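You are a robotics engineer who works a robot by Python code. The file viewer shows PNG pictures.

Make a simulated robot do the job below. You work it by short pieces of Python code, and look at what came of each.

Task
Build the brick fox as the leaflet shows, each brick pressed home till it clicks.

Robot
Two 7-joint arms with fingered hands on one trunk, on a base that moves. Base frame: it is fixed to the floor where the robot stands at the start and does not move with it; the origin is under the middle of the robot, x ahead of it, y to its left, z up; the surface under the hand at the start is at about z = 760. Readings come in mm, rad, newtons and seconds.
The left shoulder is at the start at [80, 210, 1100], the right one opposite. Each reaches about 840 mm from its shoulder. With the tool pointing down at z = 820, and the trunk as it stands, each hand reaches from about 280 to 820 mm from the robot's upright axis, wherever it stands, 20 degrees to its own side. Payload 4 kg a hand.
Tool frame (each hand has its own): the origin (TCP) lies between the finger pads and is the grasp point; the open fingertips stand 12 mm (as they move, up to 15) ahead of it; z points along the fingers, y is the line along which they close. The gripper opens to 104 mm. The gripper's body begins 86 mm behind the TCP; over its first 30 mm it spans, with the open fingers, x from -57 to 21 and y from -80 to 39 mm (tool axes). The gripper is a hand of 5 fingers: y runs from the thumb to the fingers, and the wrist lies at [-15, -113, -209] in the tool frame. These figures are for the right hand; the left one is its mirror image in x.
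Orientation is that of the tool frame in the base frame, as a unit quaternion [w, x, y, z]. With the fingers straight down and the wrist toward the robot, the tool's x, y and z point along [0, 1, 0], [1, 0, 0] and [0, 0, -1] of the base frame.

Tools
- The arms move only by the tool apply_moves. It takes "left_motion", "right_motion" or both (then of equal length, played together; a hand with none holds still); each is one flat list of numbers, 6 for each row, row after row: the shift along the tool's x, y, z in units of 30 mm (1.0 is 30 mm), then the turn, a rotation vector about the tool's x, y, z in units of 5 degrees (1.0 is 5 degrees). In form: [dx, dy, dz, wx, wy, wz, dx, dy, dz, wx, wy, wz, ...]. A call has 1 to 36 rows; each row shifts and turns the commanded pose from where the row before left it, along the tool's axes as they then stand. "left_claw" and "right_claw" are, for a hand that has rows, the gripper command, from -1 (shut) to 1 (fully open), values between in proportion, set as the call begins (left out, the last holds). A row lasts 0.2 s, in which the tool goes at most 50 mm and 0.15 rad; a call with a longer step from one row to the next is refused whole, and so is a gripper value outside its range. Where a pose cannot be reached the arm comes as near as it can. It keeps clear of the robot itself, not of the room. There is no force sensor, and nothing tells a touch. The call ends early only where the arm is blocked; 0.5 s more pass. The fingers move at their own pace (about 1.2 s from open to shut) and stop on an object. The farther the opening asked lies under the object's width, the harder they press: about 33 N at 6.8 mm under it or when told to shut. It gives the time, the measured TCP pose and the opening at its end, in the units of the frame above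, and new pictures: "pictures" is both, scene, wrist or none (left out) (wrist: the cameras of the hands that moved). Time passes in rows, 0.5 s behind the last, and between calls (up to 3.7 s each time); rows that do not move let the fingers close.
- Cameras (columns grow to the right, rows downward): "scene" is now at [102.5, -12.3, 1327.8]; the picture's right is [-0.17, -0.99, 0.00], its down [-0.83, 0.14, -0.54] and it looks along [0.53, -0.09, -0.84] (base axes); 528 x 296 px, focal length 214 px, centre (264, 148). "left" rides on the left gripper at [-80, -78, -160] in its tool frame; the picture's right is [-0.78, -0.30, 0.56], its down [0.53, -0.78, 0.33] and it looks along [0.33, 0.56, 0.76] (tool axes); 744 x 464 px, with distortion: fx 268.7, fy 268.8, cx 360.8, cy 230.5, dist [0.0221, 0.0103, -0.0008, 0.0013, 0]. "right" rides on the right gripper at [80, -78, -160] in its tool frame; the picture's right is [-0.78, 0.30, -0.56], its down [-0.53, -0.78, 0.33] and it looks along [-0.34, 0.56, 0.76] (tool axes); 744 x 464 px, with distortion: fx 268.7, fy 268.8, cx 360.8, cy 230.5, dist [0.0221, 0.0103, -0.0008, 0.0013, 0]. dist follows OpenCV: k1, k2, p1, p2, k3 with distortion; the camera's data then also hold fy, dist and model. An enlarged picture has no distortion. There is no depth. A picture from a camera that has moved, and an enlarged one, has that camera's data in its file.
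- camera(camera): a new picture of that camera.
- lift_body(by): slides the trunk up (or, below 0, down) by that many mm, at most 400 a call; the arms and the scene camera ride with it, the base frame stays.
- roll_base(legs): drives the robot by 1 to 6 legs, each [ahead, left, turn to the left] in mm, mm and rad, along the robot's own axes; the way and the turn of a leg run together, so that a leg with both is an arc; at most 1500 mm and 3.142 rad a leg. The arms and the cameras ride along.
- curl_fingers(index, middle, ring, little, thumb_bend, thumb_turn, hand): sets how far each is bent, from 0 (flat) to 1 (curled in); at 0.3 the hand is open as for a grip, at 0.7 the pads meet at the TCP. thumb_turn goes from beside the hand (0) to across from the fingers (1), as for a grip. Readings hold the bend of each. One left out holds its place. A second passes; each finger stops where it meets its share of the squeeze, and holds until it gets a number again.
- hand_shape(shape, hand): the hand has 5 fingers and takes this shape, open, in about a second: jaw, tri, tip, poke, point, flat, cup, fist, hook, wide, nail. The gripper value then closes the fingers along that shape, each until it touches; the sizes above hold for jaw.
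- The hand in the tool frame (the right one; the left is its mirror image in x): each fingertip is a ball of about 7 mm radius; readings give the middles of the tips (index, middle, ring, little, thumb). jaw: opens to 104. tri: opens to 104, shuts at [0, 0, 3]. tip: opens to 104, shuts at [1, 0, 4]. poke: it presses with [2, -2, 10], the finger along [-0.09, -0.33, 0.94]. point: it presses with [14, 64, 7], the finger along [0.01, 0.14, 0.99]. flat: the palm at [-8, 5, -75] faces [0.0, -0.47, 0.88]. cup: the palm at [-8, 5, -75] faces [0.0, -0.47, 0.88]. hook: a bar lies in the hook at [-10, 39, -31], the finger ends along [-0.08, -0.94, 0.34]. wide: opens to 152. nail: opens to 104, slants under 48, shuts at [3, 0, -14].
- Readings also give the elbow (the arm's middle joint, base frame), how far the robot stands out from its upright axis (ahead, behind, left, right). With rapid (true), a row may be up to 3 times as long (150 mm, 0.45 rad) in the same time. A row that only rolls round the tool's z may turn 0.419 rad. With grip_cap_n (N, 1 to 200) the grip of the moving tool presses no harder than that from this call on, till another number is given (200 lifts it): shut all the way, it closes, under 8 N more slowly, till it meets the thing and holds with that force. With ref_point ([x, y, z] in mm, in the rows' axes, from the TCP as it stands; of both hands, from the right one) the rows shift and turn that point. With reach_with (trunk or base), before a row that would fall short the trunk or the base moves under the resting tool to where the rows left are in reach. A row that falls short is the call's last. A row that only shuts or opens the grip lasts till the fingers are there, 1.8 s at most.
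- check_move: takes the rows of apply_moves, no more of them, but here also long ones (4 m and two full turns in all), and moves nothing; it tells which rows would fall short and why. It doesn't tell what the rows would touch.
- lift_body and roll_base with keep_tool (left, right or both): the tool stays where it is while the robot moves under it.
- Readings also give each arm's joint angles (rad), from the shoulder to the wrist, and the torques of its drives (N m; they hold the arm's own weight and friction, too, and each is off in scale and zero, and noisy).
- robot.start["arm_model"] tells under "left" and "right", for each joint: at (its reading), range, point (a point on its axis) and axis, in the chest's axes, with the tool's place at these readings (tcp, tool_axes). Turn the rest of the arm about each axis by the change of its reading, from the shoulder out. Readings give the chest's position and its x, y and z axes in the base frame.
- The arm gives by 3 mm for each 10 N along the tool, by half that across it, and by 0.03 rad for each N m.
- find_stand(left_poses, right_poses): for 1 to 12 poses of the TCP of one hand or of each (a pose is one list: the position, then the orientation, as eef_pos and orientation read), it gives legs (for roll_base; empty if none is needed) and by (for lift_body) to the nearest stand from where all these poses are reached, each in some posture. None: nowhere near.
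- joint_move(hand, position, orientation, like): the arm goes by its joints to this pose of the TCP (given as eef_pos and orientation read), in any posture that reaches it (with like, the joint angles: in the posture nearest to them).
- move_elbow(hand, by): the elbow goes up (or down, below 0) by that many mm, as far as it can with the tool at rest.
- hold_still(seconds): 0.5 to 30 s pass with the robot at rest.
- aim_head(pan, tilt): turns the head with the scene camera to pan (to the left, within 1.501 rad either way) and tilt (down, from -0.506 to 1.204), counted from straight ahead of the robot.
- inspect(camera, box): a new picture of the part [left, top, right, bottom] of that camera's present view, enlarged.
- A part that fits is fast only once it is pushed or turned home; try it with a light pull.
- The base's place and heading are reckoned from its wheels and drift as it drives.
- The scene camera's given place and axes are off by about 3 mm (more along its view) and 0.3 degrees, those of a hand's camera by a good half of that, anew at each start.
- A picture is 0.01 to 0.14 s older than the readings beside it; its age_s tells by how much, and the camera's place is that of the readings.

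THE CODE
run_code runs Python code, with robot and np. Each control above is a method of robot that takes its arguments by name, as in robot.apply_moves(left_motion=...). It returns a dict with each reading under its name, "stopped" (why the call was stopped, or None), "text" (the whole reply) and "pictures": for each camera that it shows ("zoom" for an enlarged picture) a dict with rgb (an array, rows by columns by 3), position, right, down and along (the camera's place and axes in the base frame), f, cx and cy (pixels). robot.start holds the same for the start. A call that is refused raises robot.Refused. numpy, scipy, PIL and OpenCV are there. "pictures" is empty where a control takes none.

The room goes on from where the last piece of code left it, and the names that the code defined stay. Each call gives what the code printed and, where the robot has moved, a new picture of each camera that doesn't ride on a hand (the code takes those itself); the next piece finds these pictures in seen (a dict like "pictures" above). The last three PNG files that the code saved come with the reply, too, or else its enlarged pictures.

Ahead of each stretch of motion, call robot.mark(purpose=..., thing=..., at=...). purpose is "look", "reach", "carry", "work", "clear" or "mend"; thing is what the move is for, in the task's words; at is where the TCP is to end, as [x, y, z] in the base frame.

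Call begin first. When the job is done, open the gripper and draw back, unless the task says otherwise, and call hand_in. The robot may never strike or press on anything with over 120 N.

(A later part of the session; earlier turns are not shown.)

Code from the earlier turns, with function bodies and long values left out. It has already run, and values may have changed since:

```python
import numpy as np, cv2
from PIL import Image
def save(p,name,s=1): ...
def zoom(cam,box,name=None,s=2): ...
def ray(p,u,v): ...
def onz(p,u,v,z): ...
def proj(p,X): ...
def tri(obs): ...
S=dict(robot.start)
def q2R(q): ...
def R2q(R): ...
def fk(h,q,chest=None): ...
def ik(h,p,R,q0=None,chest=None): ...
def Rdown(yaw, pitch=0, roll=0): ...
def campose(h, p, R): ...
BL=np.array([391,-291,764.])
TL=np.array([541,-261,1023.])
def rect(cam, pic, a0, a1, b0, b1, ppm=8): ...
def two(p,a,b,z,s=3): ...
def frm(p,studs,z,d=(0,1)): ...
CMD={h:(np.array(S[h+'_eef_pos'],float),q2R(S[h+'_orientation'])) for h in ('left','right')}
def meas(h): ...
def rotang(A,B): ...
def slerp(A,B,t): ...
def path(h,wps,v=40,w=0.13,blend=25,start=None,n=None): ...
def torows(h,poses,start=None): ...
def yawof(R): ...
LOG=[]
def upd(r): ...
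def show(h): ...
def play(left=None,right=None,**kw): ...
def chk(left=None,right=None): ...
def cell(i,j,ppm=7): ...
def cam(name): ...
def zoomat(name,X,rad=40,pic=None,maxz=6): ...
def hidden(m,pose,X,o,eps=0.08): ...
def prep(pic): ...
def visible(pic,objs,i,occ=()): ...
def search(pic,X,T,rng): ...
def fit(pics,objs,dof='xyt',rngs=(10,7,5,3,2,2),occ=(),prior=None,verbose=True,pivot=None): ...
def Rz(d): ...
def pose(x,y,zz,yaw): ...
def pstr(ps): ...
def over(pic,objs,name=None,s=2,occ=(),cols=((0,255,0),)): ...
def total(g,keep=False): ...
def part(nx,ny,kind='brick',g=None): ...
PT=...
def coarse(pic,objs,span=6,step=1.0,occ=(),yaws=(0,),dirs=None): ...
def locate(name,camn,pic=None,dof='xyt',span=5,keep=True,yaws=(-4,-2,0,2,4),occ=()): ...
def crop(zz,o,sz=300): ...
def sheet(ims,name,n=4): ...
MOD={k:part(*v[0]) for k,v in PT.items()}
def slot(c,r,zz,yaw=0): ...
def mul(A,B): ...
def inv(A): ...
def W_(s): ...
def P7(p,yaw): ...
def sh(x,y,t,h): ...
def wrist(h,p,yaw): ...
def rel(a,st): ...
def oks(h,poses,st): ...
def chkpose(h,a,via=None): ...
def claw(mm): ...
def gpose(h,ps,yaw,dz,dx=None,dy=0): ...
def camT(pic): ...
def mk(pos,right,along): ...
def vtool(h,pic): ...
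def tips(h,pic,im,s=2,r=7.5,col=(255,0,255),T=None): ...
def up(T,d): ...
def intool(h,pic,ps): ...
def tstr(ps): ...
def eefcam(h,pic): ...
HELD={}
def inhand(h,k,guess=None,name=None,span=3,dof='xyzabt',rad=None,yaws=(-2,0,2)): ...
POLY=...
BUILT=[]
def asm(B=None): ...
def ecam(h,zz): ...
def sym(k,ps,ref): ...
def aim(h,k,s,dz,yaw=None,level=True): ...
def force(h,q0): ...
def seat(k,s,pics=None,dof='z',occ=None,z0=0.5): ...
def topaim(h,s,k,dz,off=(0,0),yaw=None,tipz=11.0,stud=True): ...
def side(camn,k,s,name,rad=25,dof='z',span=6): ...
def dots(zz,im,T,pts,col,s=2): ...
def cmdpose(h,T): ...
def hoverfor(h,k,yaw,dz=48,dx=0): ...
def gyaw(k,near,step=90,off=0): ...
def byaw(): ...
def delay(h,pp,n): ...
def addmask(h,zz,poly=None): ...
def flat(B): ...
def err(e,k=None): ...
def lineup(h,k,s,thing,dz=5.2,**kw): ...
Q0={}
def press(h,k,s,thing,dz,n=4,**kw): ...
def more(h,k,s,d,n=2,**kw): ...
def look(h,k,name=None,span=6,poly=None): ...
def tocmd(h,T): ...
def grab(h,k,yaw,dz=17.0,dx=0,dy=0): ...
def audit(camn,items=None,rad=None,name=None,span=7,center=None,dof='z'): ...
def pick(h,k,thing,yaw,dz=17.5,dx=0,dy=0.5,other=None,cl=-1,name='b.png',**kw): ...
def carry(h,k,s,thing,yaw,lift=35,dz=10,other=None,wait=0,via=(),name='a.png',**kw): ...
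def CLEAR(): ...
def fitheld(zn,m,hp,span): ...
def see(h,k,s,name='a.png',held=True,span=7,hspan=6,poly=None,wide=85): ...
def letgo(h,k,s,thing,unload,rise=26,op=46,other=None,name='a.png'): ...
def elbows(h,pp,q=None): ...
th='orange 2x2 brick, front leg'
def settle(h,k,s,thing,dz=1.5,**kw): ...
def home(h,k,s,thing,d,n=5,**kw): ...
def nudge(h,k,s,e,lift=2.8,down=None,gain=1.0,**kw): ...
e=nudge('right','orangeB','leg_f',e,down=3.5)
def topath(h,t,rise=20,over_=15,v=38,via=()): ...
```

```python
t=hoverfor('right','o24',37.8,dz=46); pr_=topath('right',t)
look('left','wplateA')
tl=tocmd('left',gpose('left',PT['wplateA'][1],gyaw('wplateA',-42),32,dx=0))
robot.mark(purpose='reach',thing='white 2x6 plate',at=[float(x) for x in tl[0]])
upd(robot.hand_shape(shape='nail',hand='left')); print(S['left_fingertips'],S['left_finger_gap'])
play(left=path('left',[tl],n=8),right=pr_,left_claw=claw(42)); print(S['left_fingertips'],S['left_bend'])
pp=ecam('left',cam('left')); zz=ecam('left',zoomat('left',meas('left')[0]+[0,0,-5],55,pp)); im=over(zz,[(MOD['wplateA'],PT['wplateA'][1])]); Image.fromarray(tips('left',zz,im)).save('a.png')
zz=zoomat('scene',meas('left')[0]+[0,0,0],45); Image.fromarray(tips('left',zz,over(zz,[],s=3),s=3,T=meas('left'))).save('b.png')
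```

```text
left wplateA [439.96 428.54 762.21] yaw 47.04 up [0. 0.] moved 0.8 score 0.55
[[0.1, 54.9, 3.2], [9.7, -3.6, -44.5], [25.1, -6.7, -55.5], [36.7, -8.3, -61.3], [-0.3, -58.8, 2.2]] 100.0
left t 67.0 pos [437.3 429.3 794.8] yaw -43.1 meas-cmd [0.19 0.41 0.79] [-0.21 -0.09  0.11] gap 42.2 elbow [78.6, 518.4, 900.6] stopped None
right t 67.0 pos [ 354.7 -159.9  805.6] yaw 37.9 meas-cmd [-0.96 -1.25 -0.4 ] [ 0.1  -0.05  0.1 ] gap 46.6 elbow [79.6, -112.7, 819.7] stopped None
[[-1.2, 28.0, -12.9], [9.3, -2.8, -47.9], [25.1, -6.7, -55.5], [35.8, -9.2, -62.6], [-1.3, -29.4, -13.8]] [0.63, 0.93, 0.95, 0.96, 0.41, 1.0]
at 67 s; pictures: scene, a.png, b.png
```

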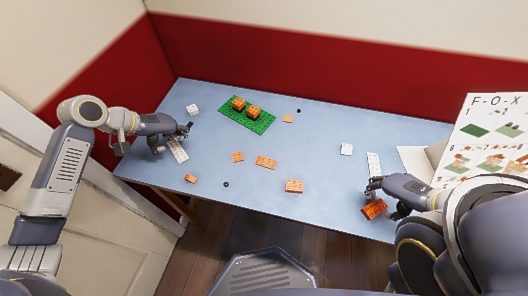

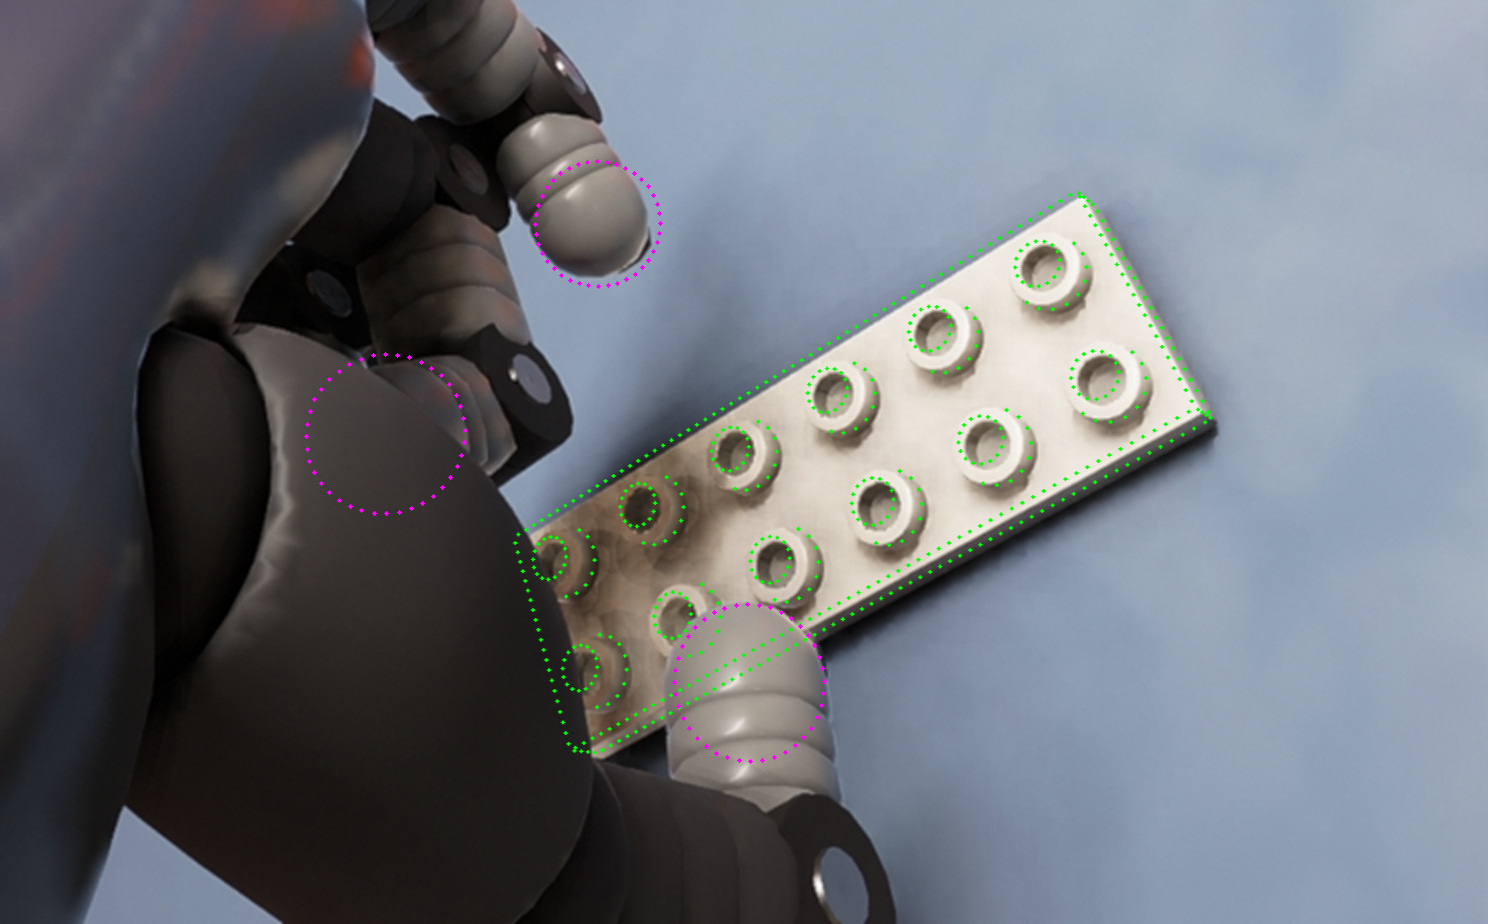

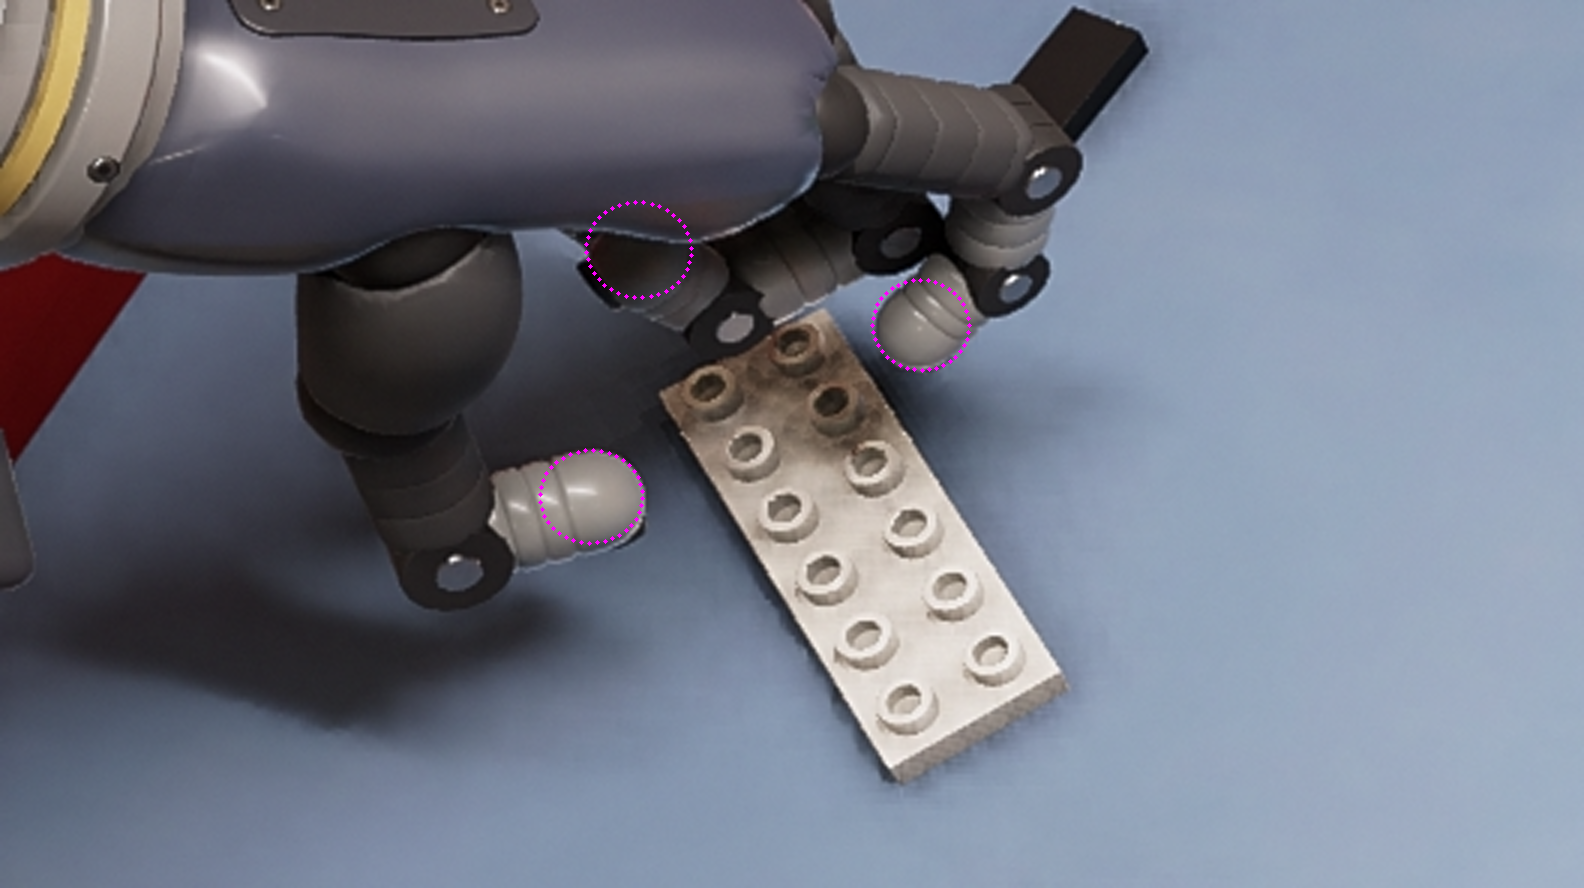

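```python
print(LOG[-1]['text'])
zl=zoom('scene',[385,80,528,200],'c.png',2)
for nm,P in[('BL',BL),('TL',TL),('foot',np.array([581.45,-254.5,760]))]: print(nm,proj(zl,P)*2)
look('left','wplateA'); look('right','o24')
tl=grab('left','wplateA',gyaw('wplateA',-42),dz=-7.2,dx=1.2,dy=0.7); tr=grab('right','o24',gyaw('o24',38),dz=16.0,dy=0.5)
Q0['left']=np.array(S['left_joint torques'])
robot.mark(purpose='reach',thing='white 2x6 plate and orange 2x4 brick',at=[float(x) for x in tl[0]])
play(left=path('left',[up(tl,5)],n=3)+[up(tl,2),tl],right=path('right',[tr],n=5)); print(force('left',Q0['left']),S['left_fingertips'])
look('left','wplateA',span=3); HELD['left']=mul(inv(meas('left')),PT['wplateA'][1]); print(tstr(HELD['left'])); Image.fromarray(tips('left',look.zz,over(look.zz,[(MOD['wplateA'],PT['wplateA'][1])]))).save('a.png')
look('right','o24',span=3,name='b.png'); HELD['right']=mul(inv(meas('right')),PT['o24'][1]); print(tstr(HELD['right']))
```

```text
t: 67.0
left_eef_pos: [437.3, 429.3, 794.8]
left_orientation: [0.002, 0.917, 0.398, 0.002]
left_finger_gap: 42.2
left_shape: nail
left_bend: [0.63, 0.93, 0.95, 0.96, 0.41, 1.0]
left_fingertips: [[-1.2, 28.0, -12.9], [9.3, -2.8, -47.9], [25.1, -6.7, -55.5], [35.8, -9.2, -62.6], [-1.3, -29.4, -13.8]]
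left_joint angles: [0.953, 0.853, -1.14, 1.543, 1.253, -1.4, -0.77]
left_joint torques: [-0.41, 10.01, 3.53, 3.71, 0.71, 0.8, 0.03]
left_elbow: [78.6, 518.4, 900.6]
right_eef_pos: [354.7, -159.9, 805.6]
right_orientation: [0.0, 0.439, 0.898, 0.001]
right_finger_gap: 46.6
right_shape: tri
right_bend: [0.52, 0.52, 0.95, 0.96, 0.52, 1.0]
right_fingertips: [[9.0, 29.7, 3.8], [-8.2, 29.8, 4.0], [-24.5, -7.2, -56.3], [-35.8, -7.9, -62.3], [-0.6, -32.0, 3.3]]
right_joint angles: [-0.012, -0.325, 1.236, 2.349, 1.044, -1.911, -0.963]
right_joint torques: [0.85, -1.7, 0.94, 4.2, 0.6, 0.44, 0.09]
right_elbow: [79.6, -112.7, 819.7]
left joints allow a turn about the tool's z of: [2.443, -2.094]
right joints allow a turn about the tool's z of: [0.349, -2.094]
trunk travel left (down, up): [-481.0, 359.0]
robot x, y, heading: [33.1, 71.8, 0.349]
stands out: [564.0, 270.0, 473.0, 434.0]
chest position: [36.8, 76.3, 1105.9]
chest axes: [[0.9393, 0.3431, -0.0015], [-0.3431, 0.9393, -0.0003], [0.0013, 0.0008, 1.0]]
head pan, tilt: [-0.173, 0.995]
BL [[537.7  618.46]]
TL [[768.3   63.39]]
foot [[410.04 326.49]]
left wplateA [438.92 428.86 762.14] yaw 47.09 up [0. 0.] moved 1.1 score 0.55
right o24 [ 354.39 -162.18  760.  ] yaw 127.49 up [0. 0.] moved 3.8 score 0.52
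left t 68.3 pos [440.  427.5 754.4] yaw -43.0 meas-cmd [-0.06 -1.36  0.25] [0.11 0.05 0.06] gap 42.2 elbow [75.6, 505.1, 888.1] stopped None
right t 68.3 pos [ 353.2 -161.1  776.9] yaw 37.3 meas-cmd [-2.55 -0.48  0.5 ] [ 0.1   0.21 -0.12] gap 46.6 elbow [34.8, -120.9, 844.3] stopped None
(array([ 0.58,  0.38, -0.88]), np.float64(-0.7)) [[-1.2, 28.0, -12.9], [9.3, -2.8, -47.9], [25.1, -6.7, -55.5], [35.8, -9.2, -62.6], [-1.3, -29.4, -13.8]]
left wplateA [438.34 427.71 761.96] yaw 47.22 up [0. 0.] moved 1.3 score 0.44
[-0.96 -1.4  -7.55] yaw -0.19 up [ 0.14 -0.32]
right o24 [ 352.9  -163.21  761.  ] yaw 127.42 up [0. 0.] moved 1.8 score 0.47
[-1.54 -1.46 15.9 ] yaw -0.14 up [ 0.15 -0.2 ]
at 68 s; pictures: scene, c.png, a.png, b.png
```

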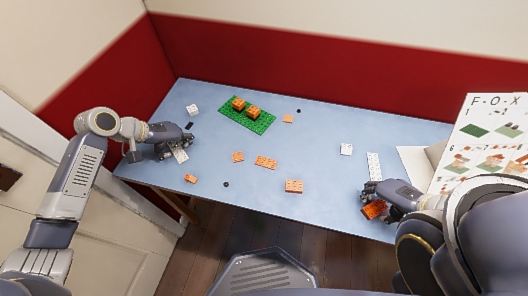

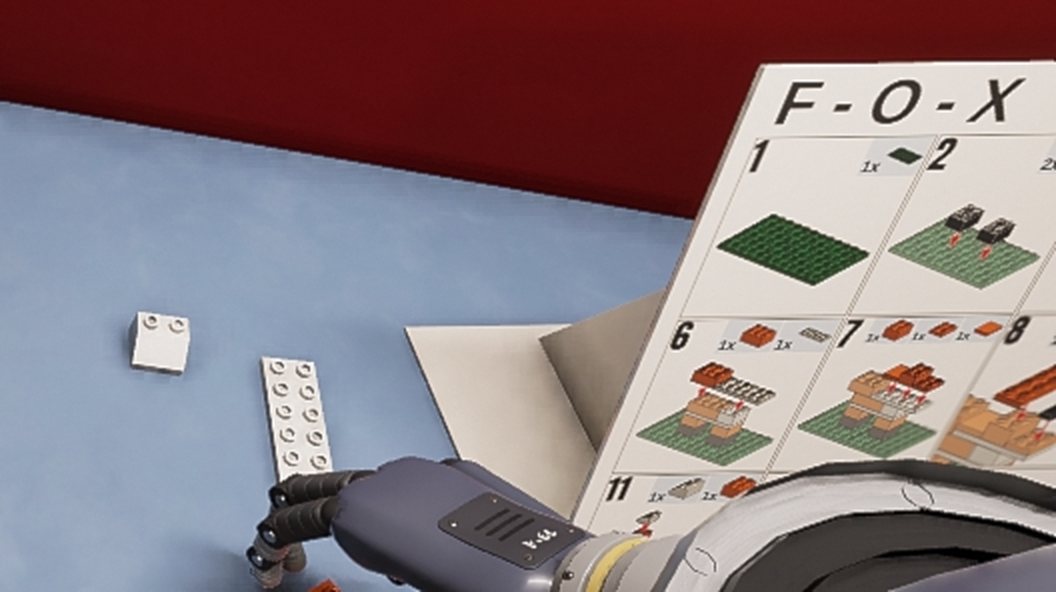

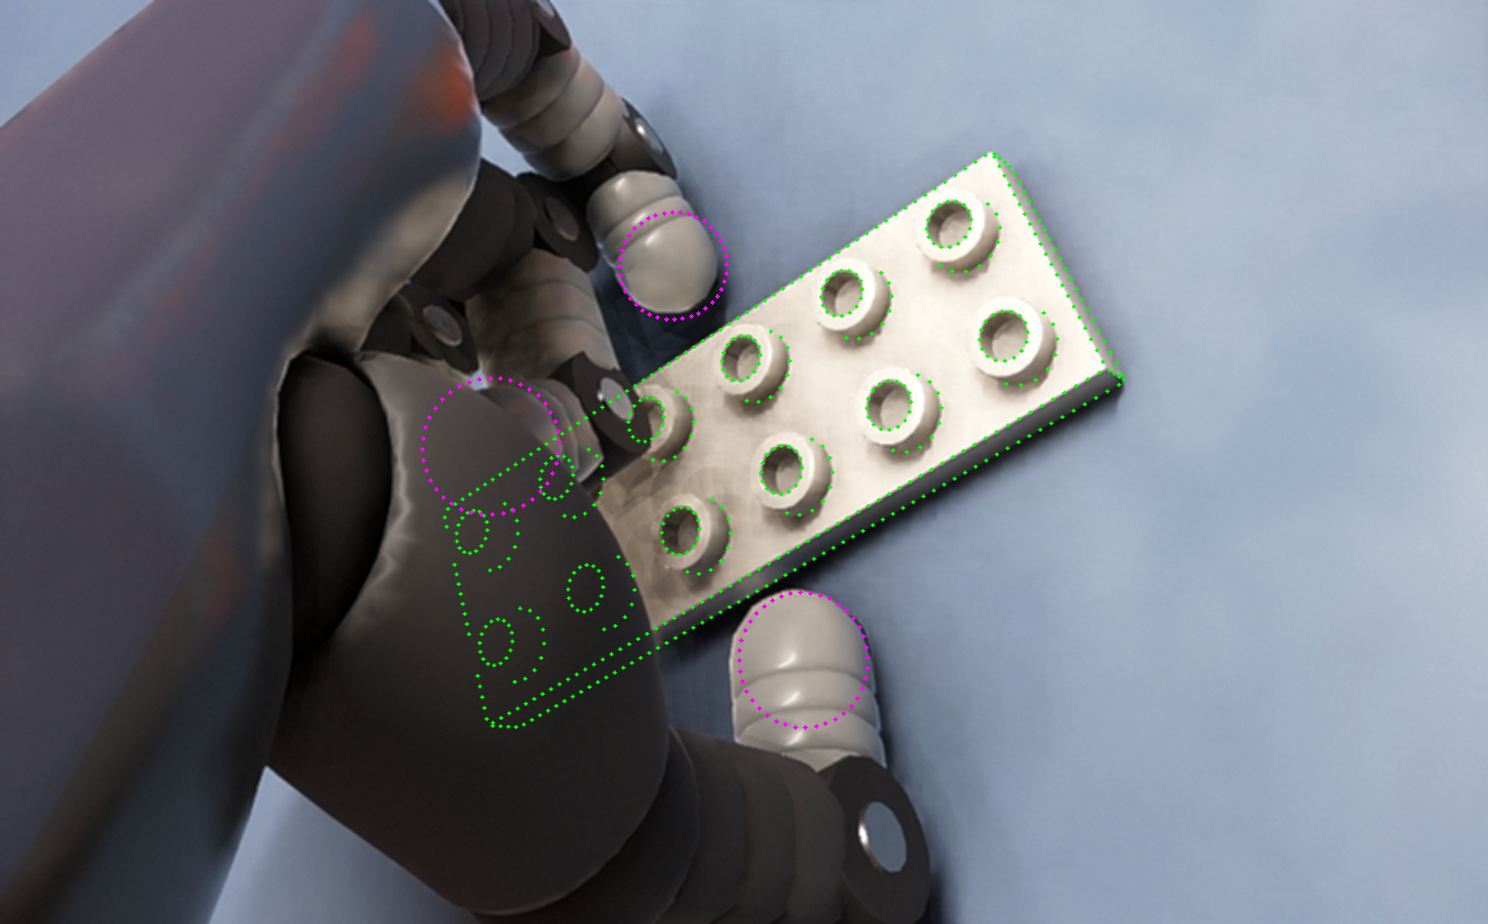

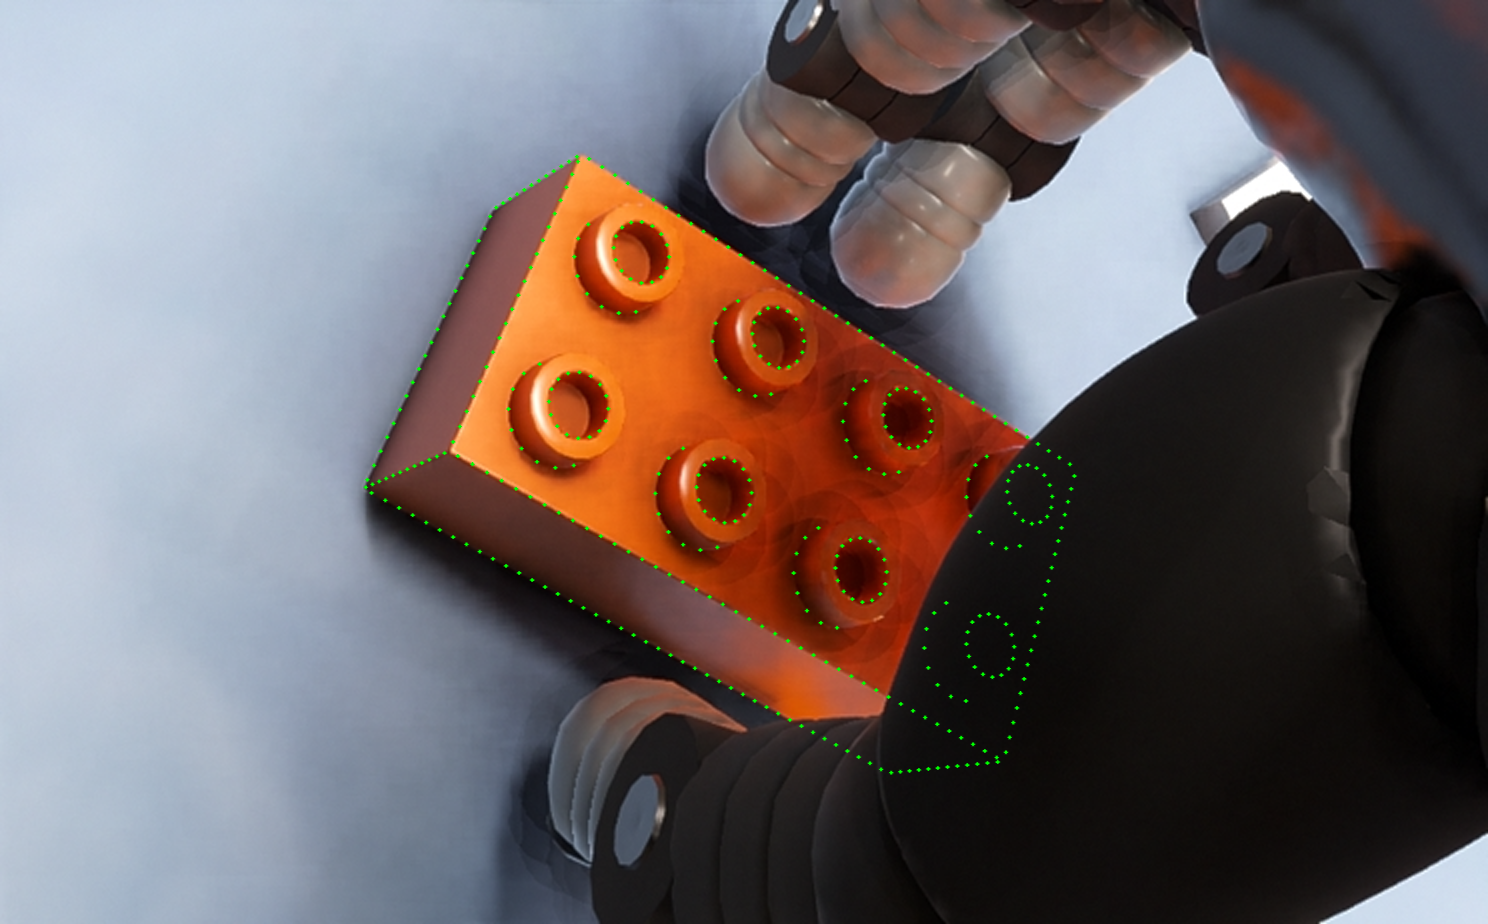

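```python
play(left=[up(CMD['left'],-1.8)],right=[CMD['right']],right_claw=-1); print(force('left',Q0['left']),S['left_fingertips'])
play(left=[CMD['left']],left_claw=-1,grip_cap_n=5); print(force('left',Q0['left']),S['left_fingertips'])
zz,o=inhand('left','wplateA'); Image.fromarray(tips('left',zz,over(zz,o))).save('a.png'); inhand('right','o24')
zz=zoomat('scene',meas('left')[0]+[0,0,10],45); Image.fromarray(over(zz,[],s=3)).save('b.png')
```

```text
left t 68.9 pos [440.5 428.5 752.3] yaw -43.1 meas-cmd [ 0.44 -0.36 -0.05] [ 0.05 -0.11 -0.1 ] gap 42.3 elbow [77.9, 503.0, 888.2] stopped None
right t 68.9 pos [ 353.  -161.3  777.1] yaw 37.4 meas-cmd [-2.75 -0.68  0.7 ] [0.05 0.1  0.03] gap 36.2 elbow [35.9, -119.9, 845.1] stopped None
(array([ 1.01, -0.28,  1.59]), np.float64(2.3)) [[-1.2, 28.0, -12.9], [9.3, -2.8, -47.9], [25.1, -6.7, -55.5], [35.8, -9.2, -62.6], [-1.3, -29.4, -13.8]]
left t 69.8 pos [440.9 428.3 752.1] yaw -43.1 meas-cmd [ 0.84 -0.56 -0.25] [ 0.05 -0.11 -0.1 ] gap 31.0 elbow [77.9, 503.0, 888.2] stopped None
(array([ 1.78, -0.2 ,  2.32]), np.float64(3.5)) [[-3.0, 21.0, -14.0], [9.3, -2.8, -47.9], [25.1, -6.7, -55.5], [35.8, -9.2, -62.6], [-0.6, -23.8, -15.2]]
left wplateA in tool [-1.59 -2.17 -8.33] yaw 0.19 up [-0.1  -0.27] score 0.41
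right o24 in tool [-2.12 -1.4  15.5 ] yaw 0.95 up [1.16 0.04] score 0.41
at 70 s; pictures: scene, a.png, b.png
```

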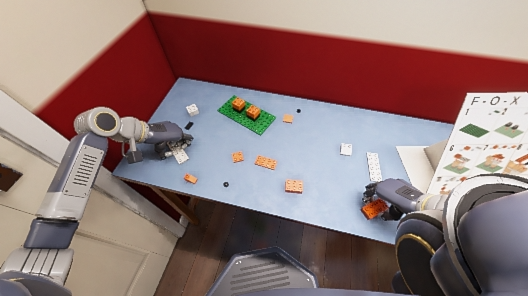

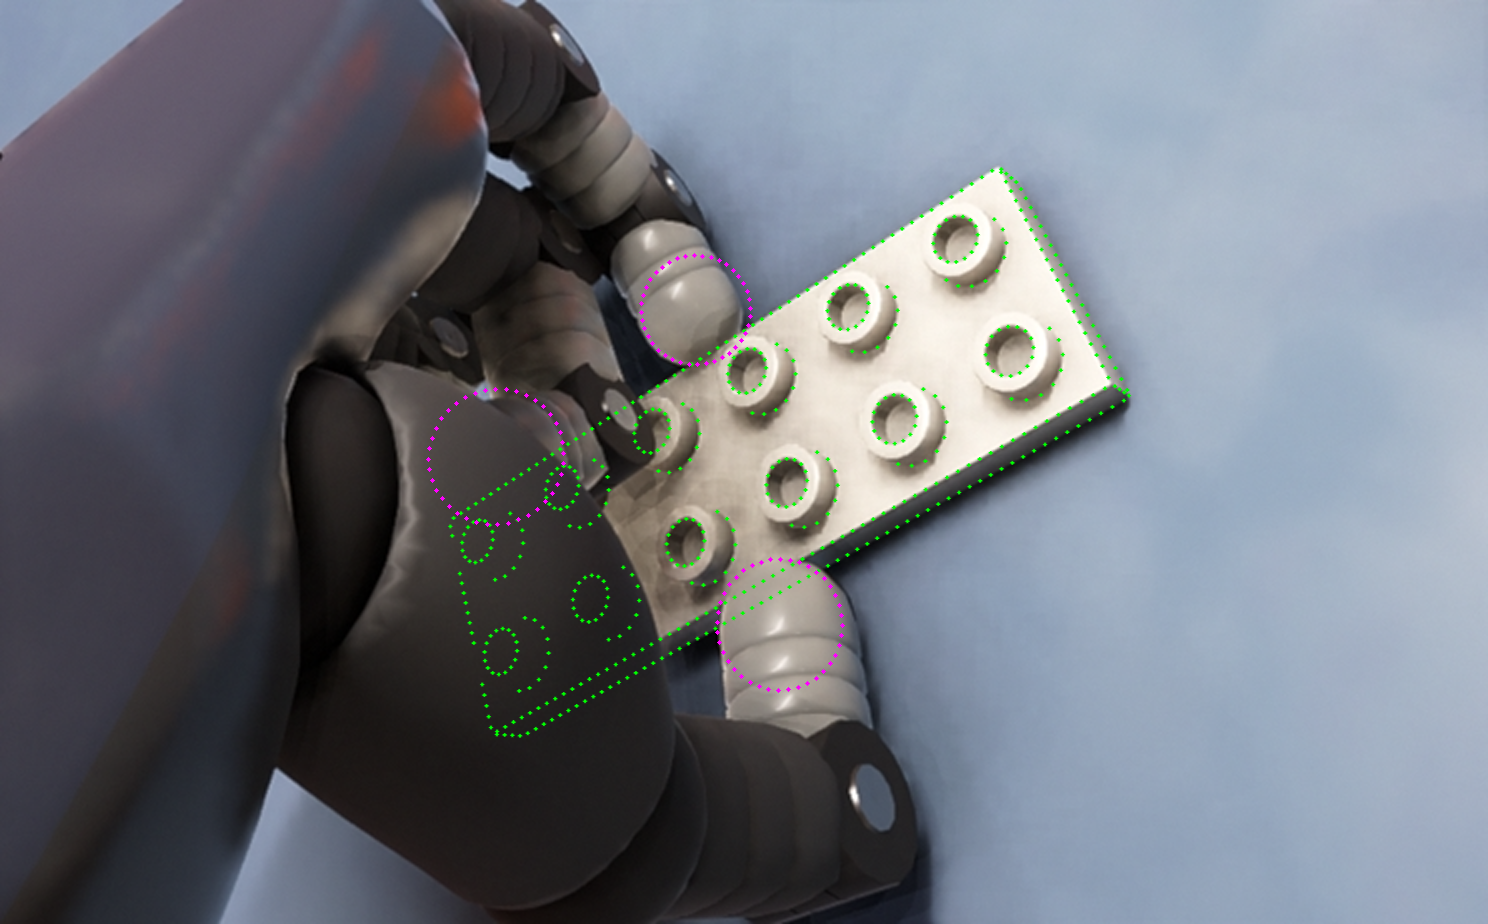

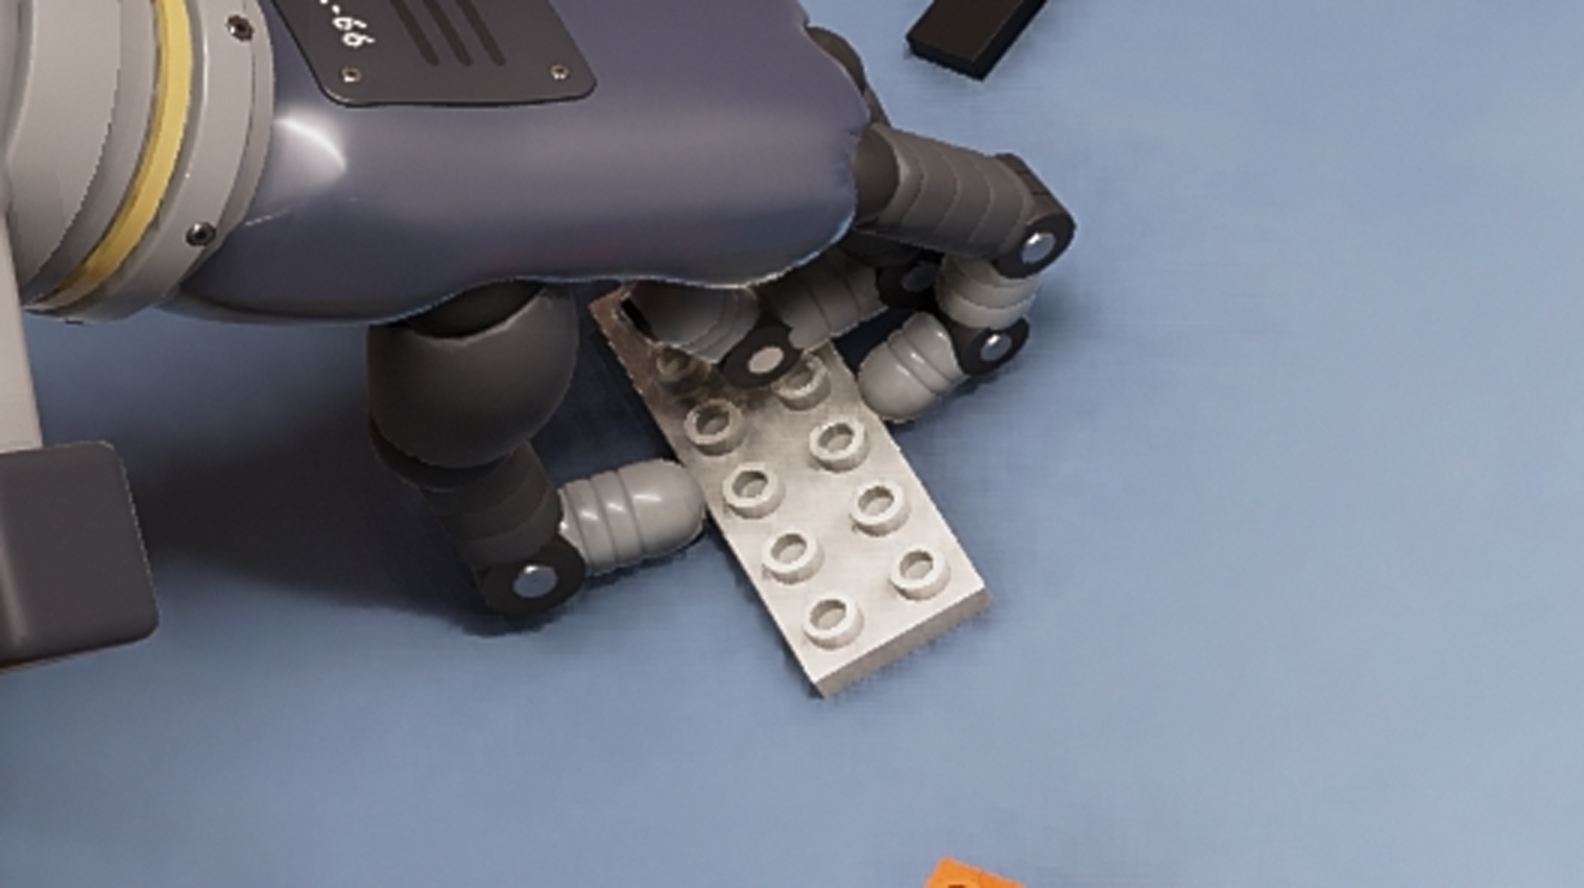

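```python
robot.mark(purpose='carry',thing='white 2x6 plate',at=[float(x) for x in up(CMD['left'],46)[0]])
play(left=[up(CMD['left'],z_) for z_ in(3,9,16)]); print(S['left_fingertips'],S['right_finger_gap'])
POLY_NAIL=np.array([(357,258),(352,245),(362,222),(385,200),(428,183),(457,179),(630,298),(744,322),(744,464),(525,464),(528,440),(454,339),(400,372),(352,372),(340,350),(343,305),(352,290),(366,292),(372,320),(378,300),(376,262)],float)
zz,o=inhand('left','wplateA',name='a.png')
if fit.score>0.3 and HELD['left'][0][2]<-5:
    r=robot.lift_body(by=30); upd(r); 
    for h in CMD: CMD[h]=up(CMD[h],30); show(h)
    zz,o=inhand('left','wplateA'); addmask('left',zz,POLY_NAIL); im=over(zz,o); im[cv2.resize(zz['mask'],None,fx=2,fy=2)>0]//=2; Image.fromarray(im).save('a.png'); inhand('right','o24')
```

```text
left t 71.0 pos [441.3 429.8 770. ] yaw -43.1 meas-cmd [1.24 0.94 1.65] [ 0.  -0.  -0.1] gap 25.6 elbow [78.0, 506.8, 892.9] stopped None
[[-1.7, 20.1, -13.1], [9.1, -3.0, -55.6], [24.7, -7.0, -63.1], [37.2, -7.4, -68.9], [-1.4, -22.5, -13.8]] 23.2
left wplateA in tool [-1.76 -2.21 -6.5 ] yaw 0.13 up [-3.18 -0.32] score 0.43
left t 72.1 pos [439.4 430.1 796.9] yaw -43.1 meas-cmd [-0.66  1.24 -1.45] [ 0.06  0.15 -0.05] gap 25.6 elbow [77.9, 514.5, 924.8] stopped None
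right t 72.1 pos [ 353.5 -159.3  806.1] yaw 37.3 meas-cmd [-2.25  1.32 -0.3 ] [ 0.15  0.05 -0.12] gap 23.2 elbow [34.6, -119.9, 873.4] stopped None
left wplateA in tool [-1.71 -2.17 -6.37] yaw 0.04 up [-3.37 -0.32] score 0.42
right o24 in tool [-2.17 -1.34 15.65] yaw 1.17 up [ 1.26 -0.07] score 0.41
at 72 s; pictures: scene, a.png
```

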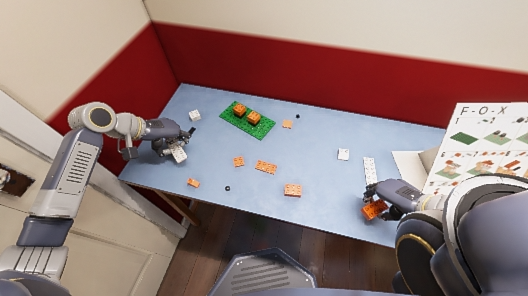

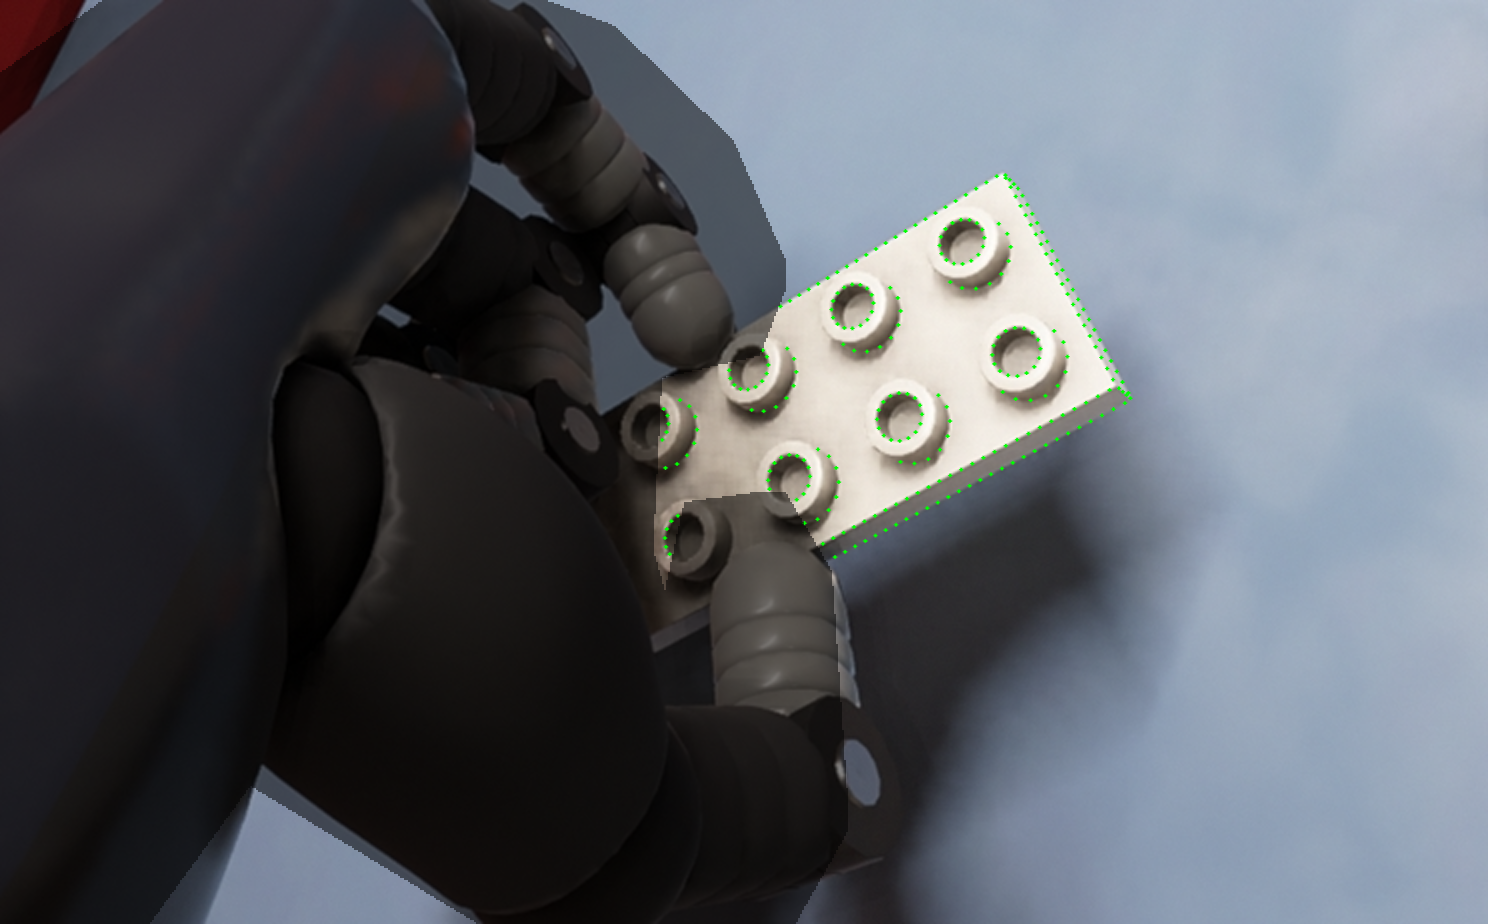

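```python
def toraw(h,zz,pts,s=2):
    raw=dict(zz,f=268.7,fy=268.8,cx=360.8,cy=230.5,dist=np.array([0.0221,0.0103,-0.0008,0.0013,0]))
    P=np.array([proj(raw,ray(zz,u/s,v/s)[0]+100*ray(zz,u/s,v/s)[1])[0] for u,v in pts])
    if h=='left': P[:,0]=2*360.8-P[:,0]
    return P
pp_=toraw('left',zz,[(530,0),(590,70),(610,120),(690,210),(730,330),(700,360),(640,360),(595,395),(612,470),(645,600),(660,655),(718,620),(730,565),(790,548),(835,585),(860,710),(895,790),(880,865),(760,920)])
POLY_NAIL=np.vstack([pp_,[(400,372),(454,339),(528,440),(525,464),(744,464),(744,322),(630,298),(457,179),(428,183)]])
PL={'left':POLY_NAIL,'right':POLY}
_see=see
def see(h,k,s,**kw):
    kw.setdefault('poly',PL[h]); return _see(h,k,s,**kw)
def carry(h,k,s,thing,yaw,lift=35,dz=10,other=None,wait=0,via=(),name='a.png',v=38,**kw):
    t=aim(h,k,s,dz,yaw=yaw); top=max(t[0][2]+12,CMD[h][0][2]+lift,CLEAR()+HELD[h][0][2]+14)
    a=CMD[h]; pp=delay(h,path(h,[(np.r_[a[0][:2],min(top,a[0][2]+40)],a[1])]+list(via)+[(np.r_[t[0][:2]+(a[0][:2]-t[0][:2])*0.35,top],slerp(a[1],t[1],0.75)),(np.r_[t[0][:2],top],t[1]),t],v=v,blend=12),wait)
    d={h:pp}; d.update(other or {}); r=chk(**d)
    if 'short' in r['text']: return None
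    robot.mark(purpose='carry',thing=thing,at=[float(x) for x in t[0]]); play(**d,**kw); return see(h,k,s,name=name)
th='white 2x6 plate, belly'
e=carry('left','wplateA','belly',th,byaw()+90,lift=10,dz=11,v=28)
```

```text
every row is in reach
left fingertips at the last pose, as now bent (base frame): [[649.0, 239.0, 825.0], [634.0, 261.0, 868.0], [638.0, 277.0, 875.0], [643.0, 288.0, 879.0], [610.0, 257.0, 827.0]]
left t 75.6 pos [630.7 247.8 813.3] yaw -24.8 meas-cmd [ 0.25 -0.13  0.85] [0.2  0.1  0.23] gap 25.6 elbow [264.5, 431.2, 983.6] stopped None
base [627.5  248.35 762.15] yaw -114.82 up [0.08 0.01] score 0.58
wplateA in tool [-1.54 -2.19 -6.27] yaw 0.35 up [-5.31 -0.37] score 0.63
wplateA rel. to slot [ 0.37  0.91 12.72] yaw -0.30 up [ 2.05 -0.08]
at 76 s; pictures: scene, a.png
```

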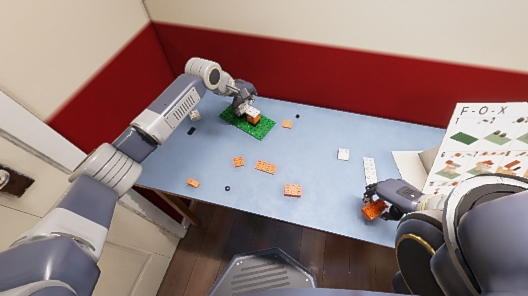

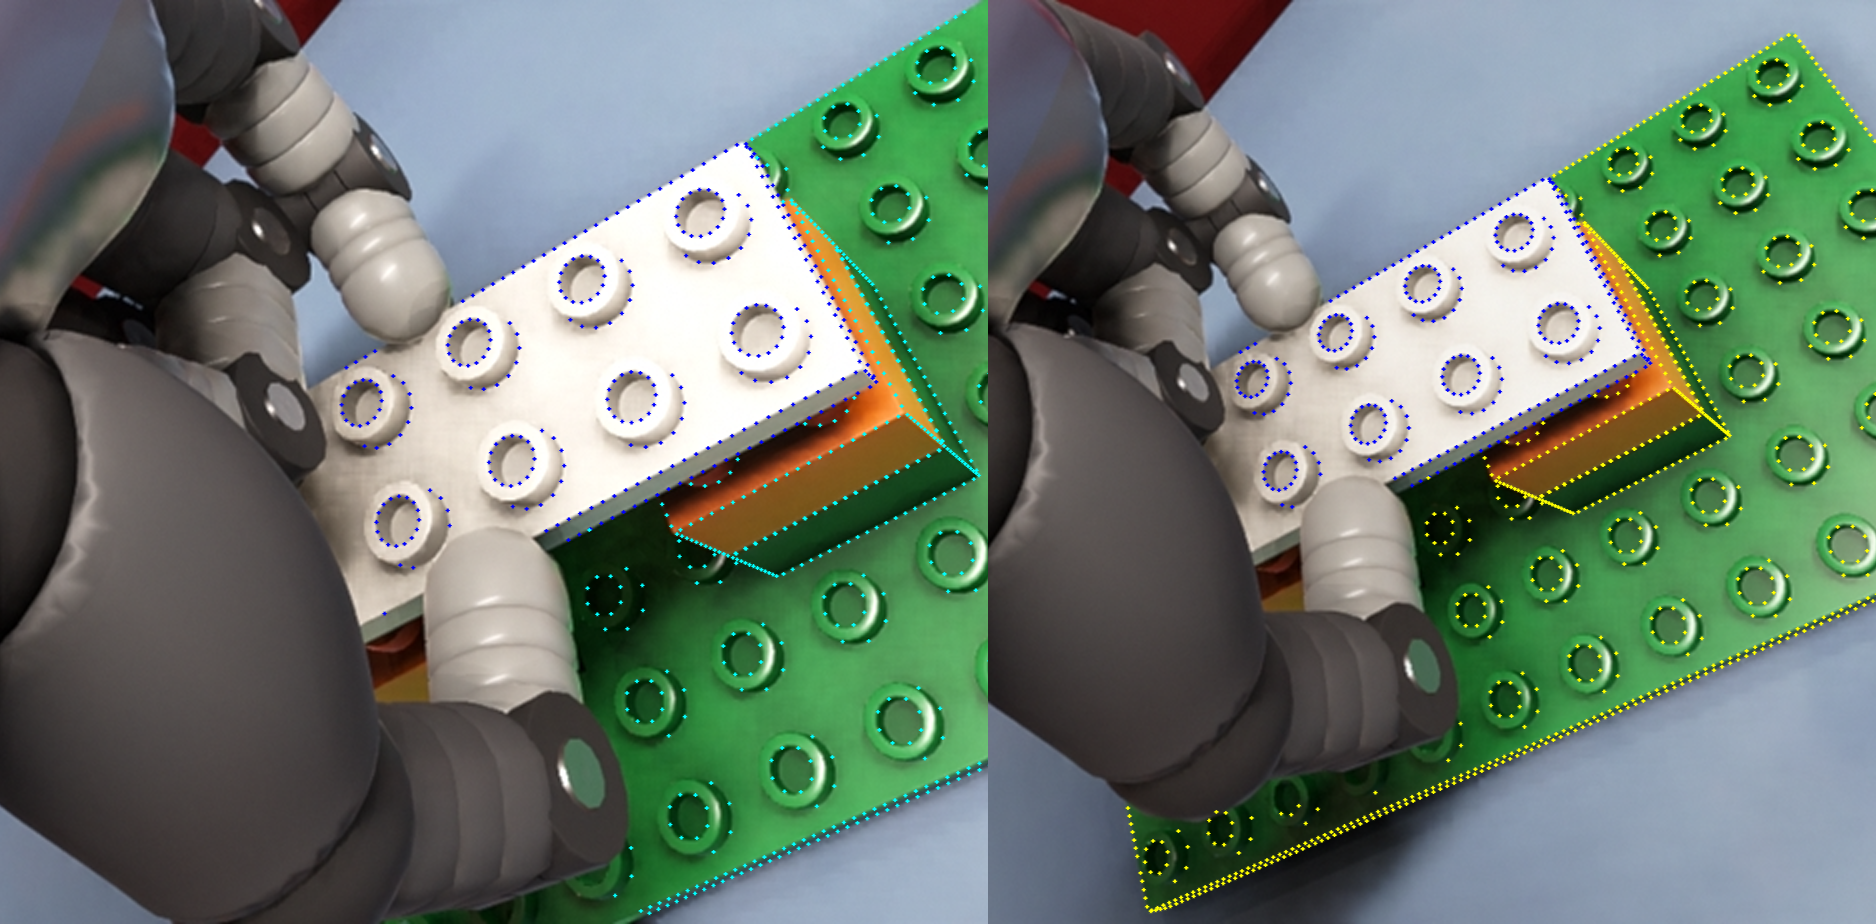

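```python
e=lineup('left','wplateA','belly',th,dz=5.5)
def setdown(h,k,s,thing,dz=1.5,**kw):
    t=aim(h,k,s,dz); cur=aim(h,k,s,0); Q0[h]=np.array(S[h+'_joint torques']); z0=CMD[h][0][2]-t[0][2]
    robot.mark(purpose='carry',thing=thing,at=[float(x) for x in t[0]])
    play(**{h:[up(t,z0*0.85),up(t,z0*0.45),t]}); print('force',force(h,Q0[h])); return see(h,k,s,span=3,**kw)
if err(e,'wplateA')<1.5: e=setdown('left','wplateA','belly',th)
```

```text
left t 76.2 pos [630.5 248.2 805.5] yaw -25.0 meas-cmd [ 0.84 -0.26  0.31] [ 0.03 -0.06 -0.25] gap 25.6 elbow [262.9, 429.3, 980.5] stopped None
base [627.92 247.39 761.71] yaw -115.04 up [0.2  0.02] score 0.59
wplateA in tool [-1.3  -2.1  -6.31] yaw 1.11 up [-5.59 -0.33] score 0.62
wplateA rel. to slot [-1.04 -0.24  5.4 ] yaw -1.01 up [ 0.26 -0.3 ]
at 76 s; pictures: scene, a.png
```

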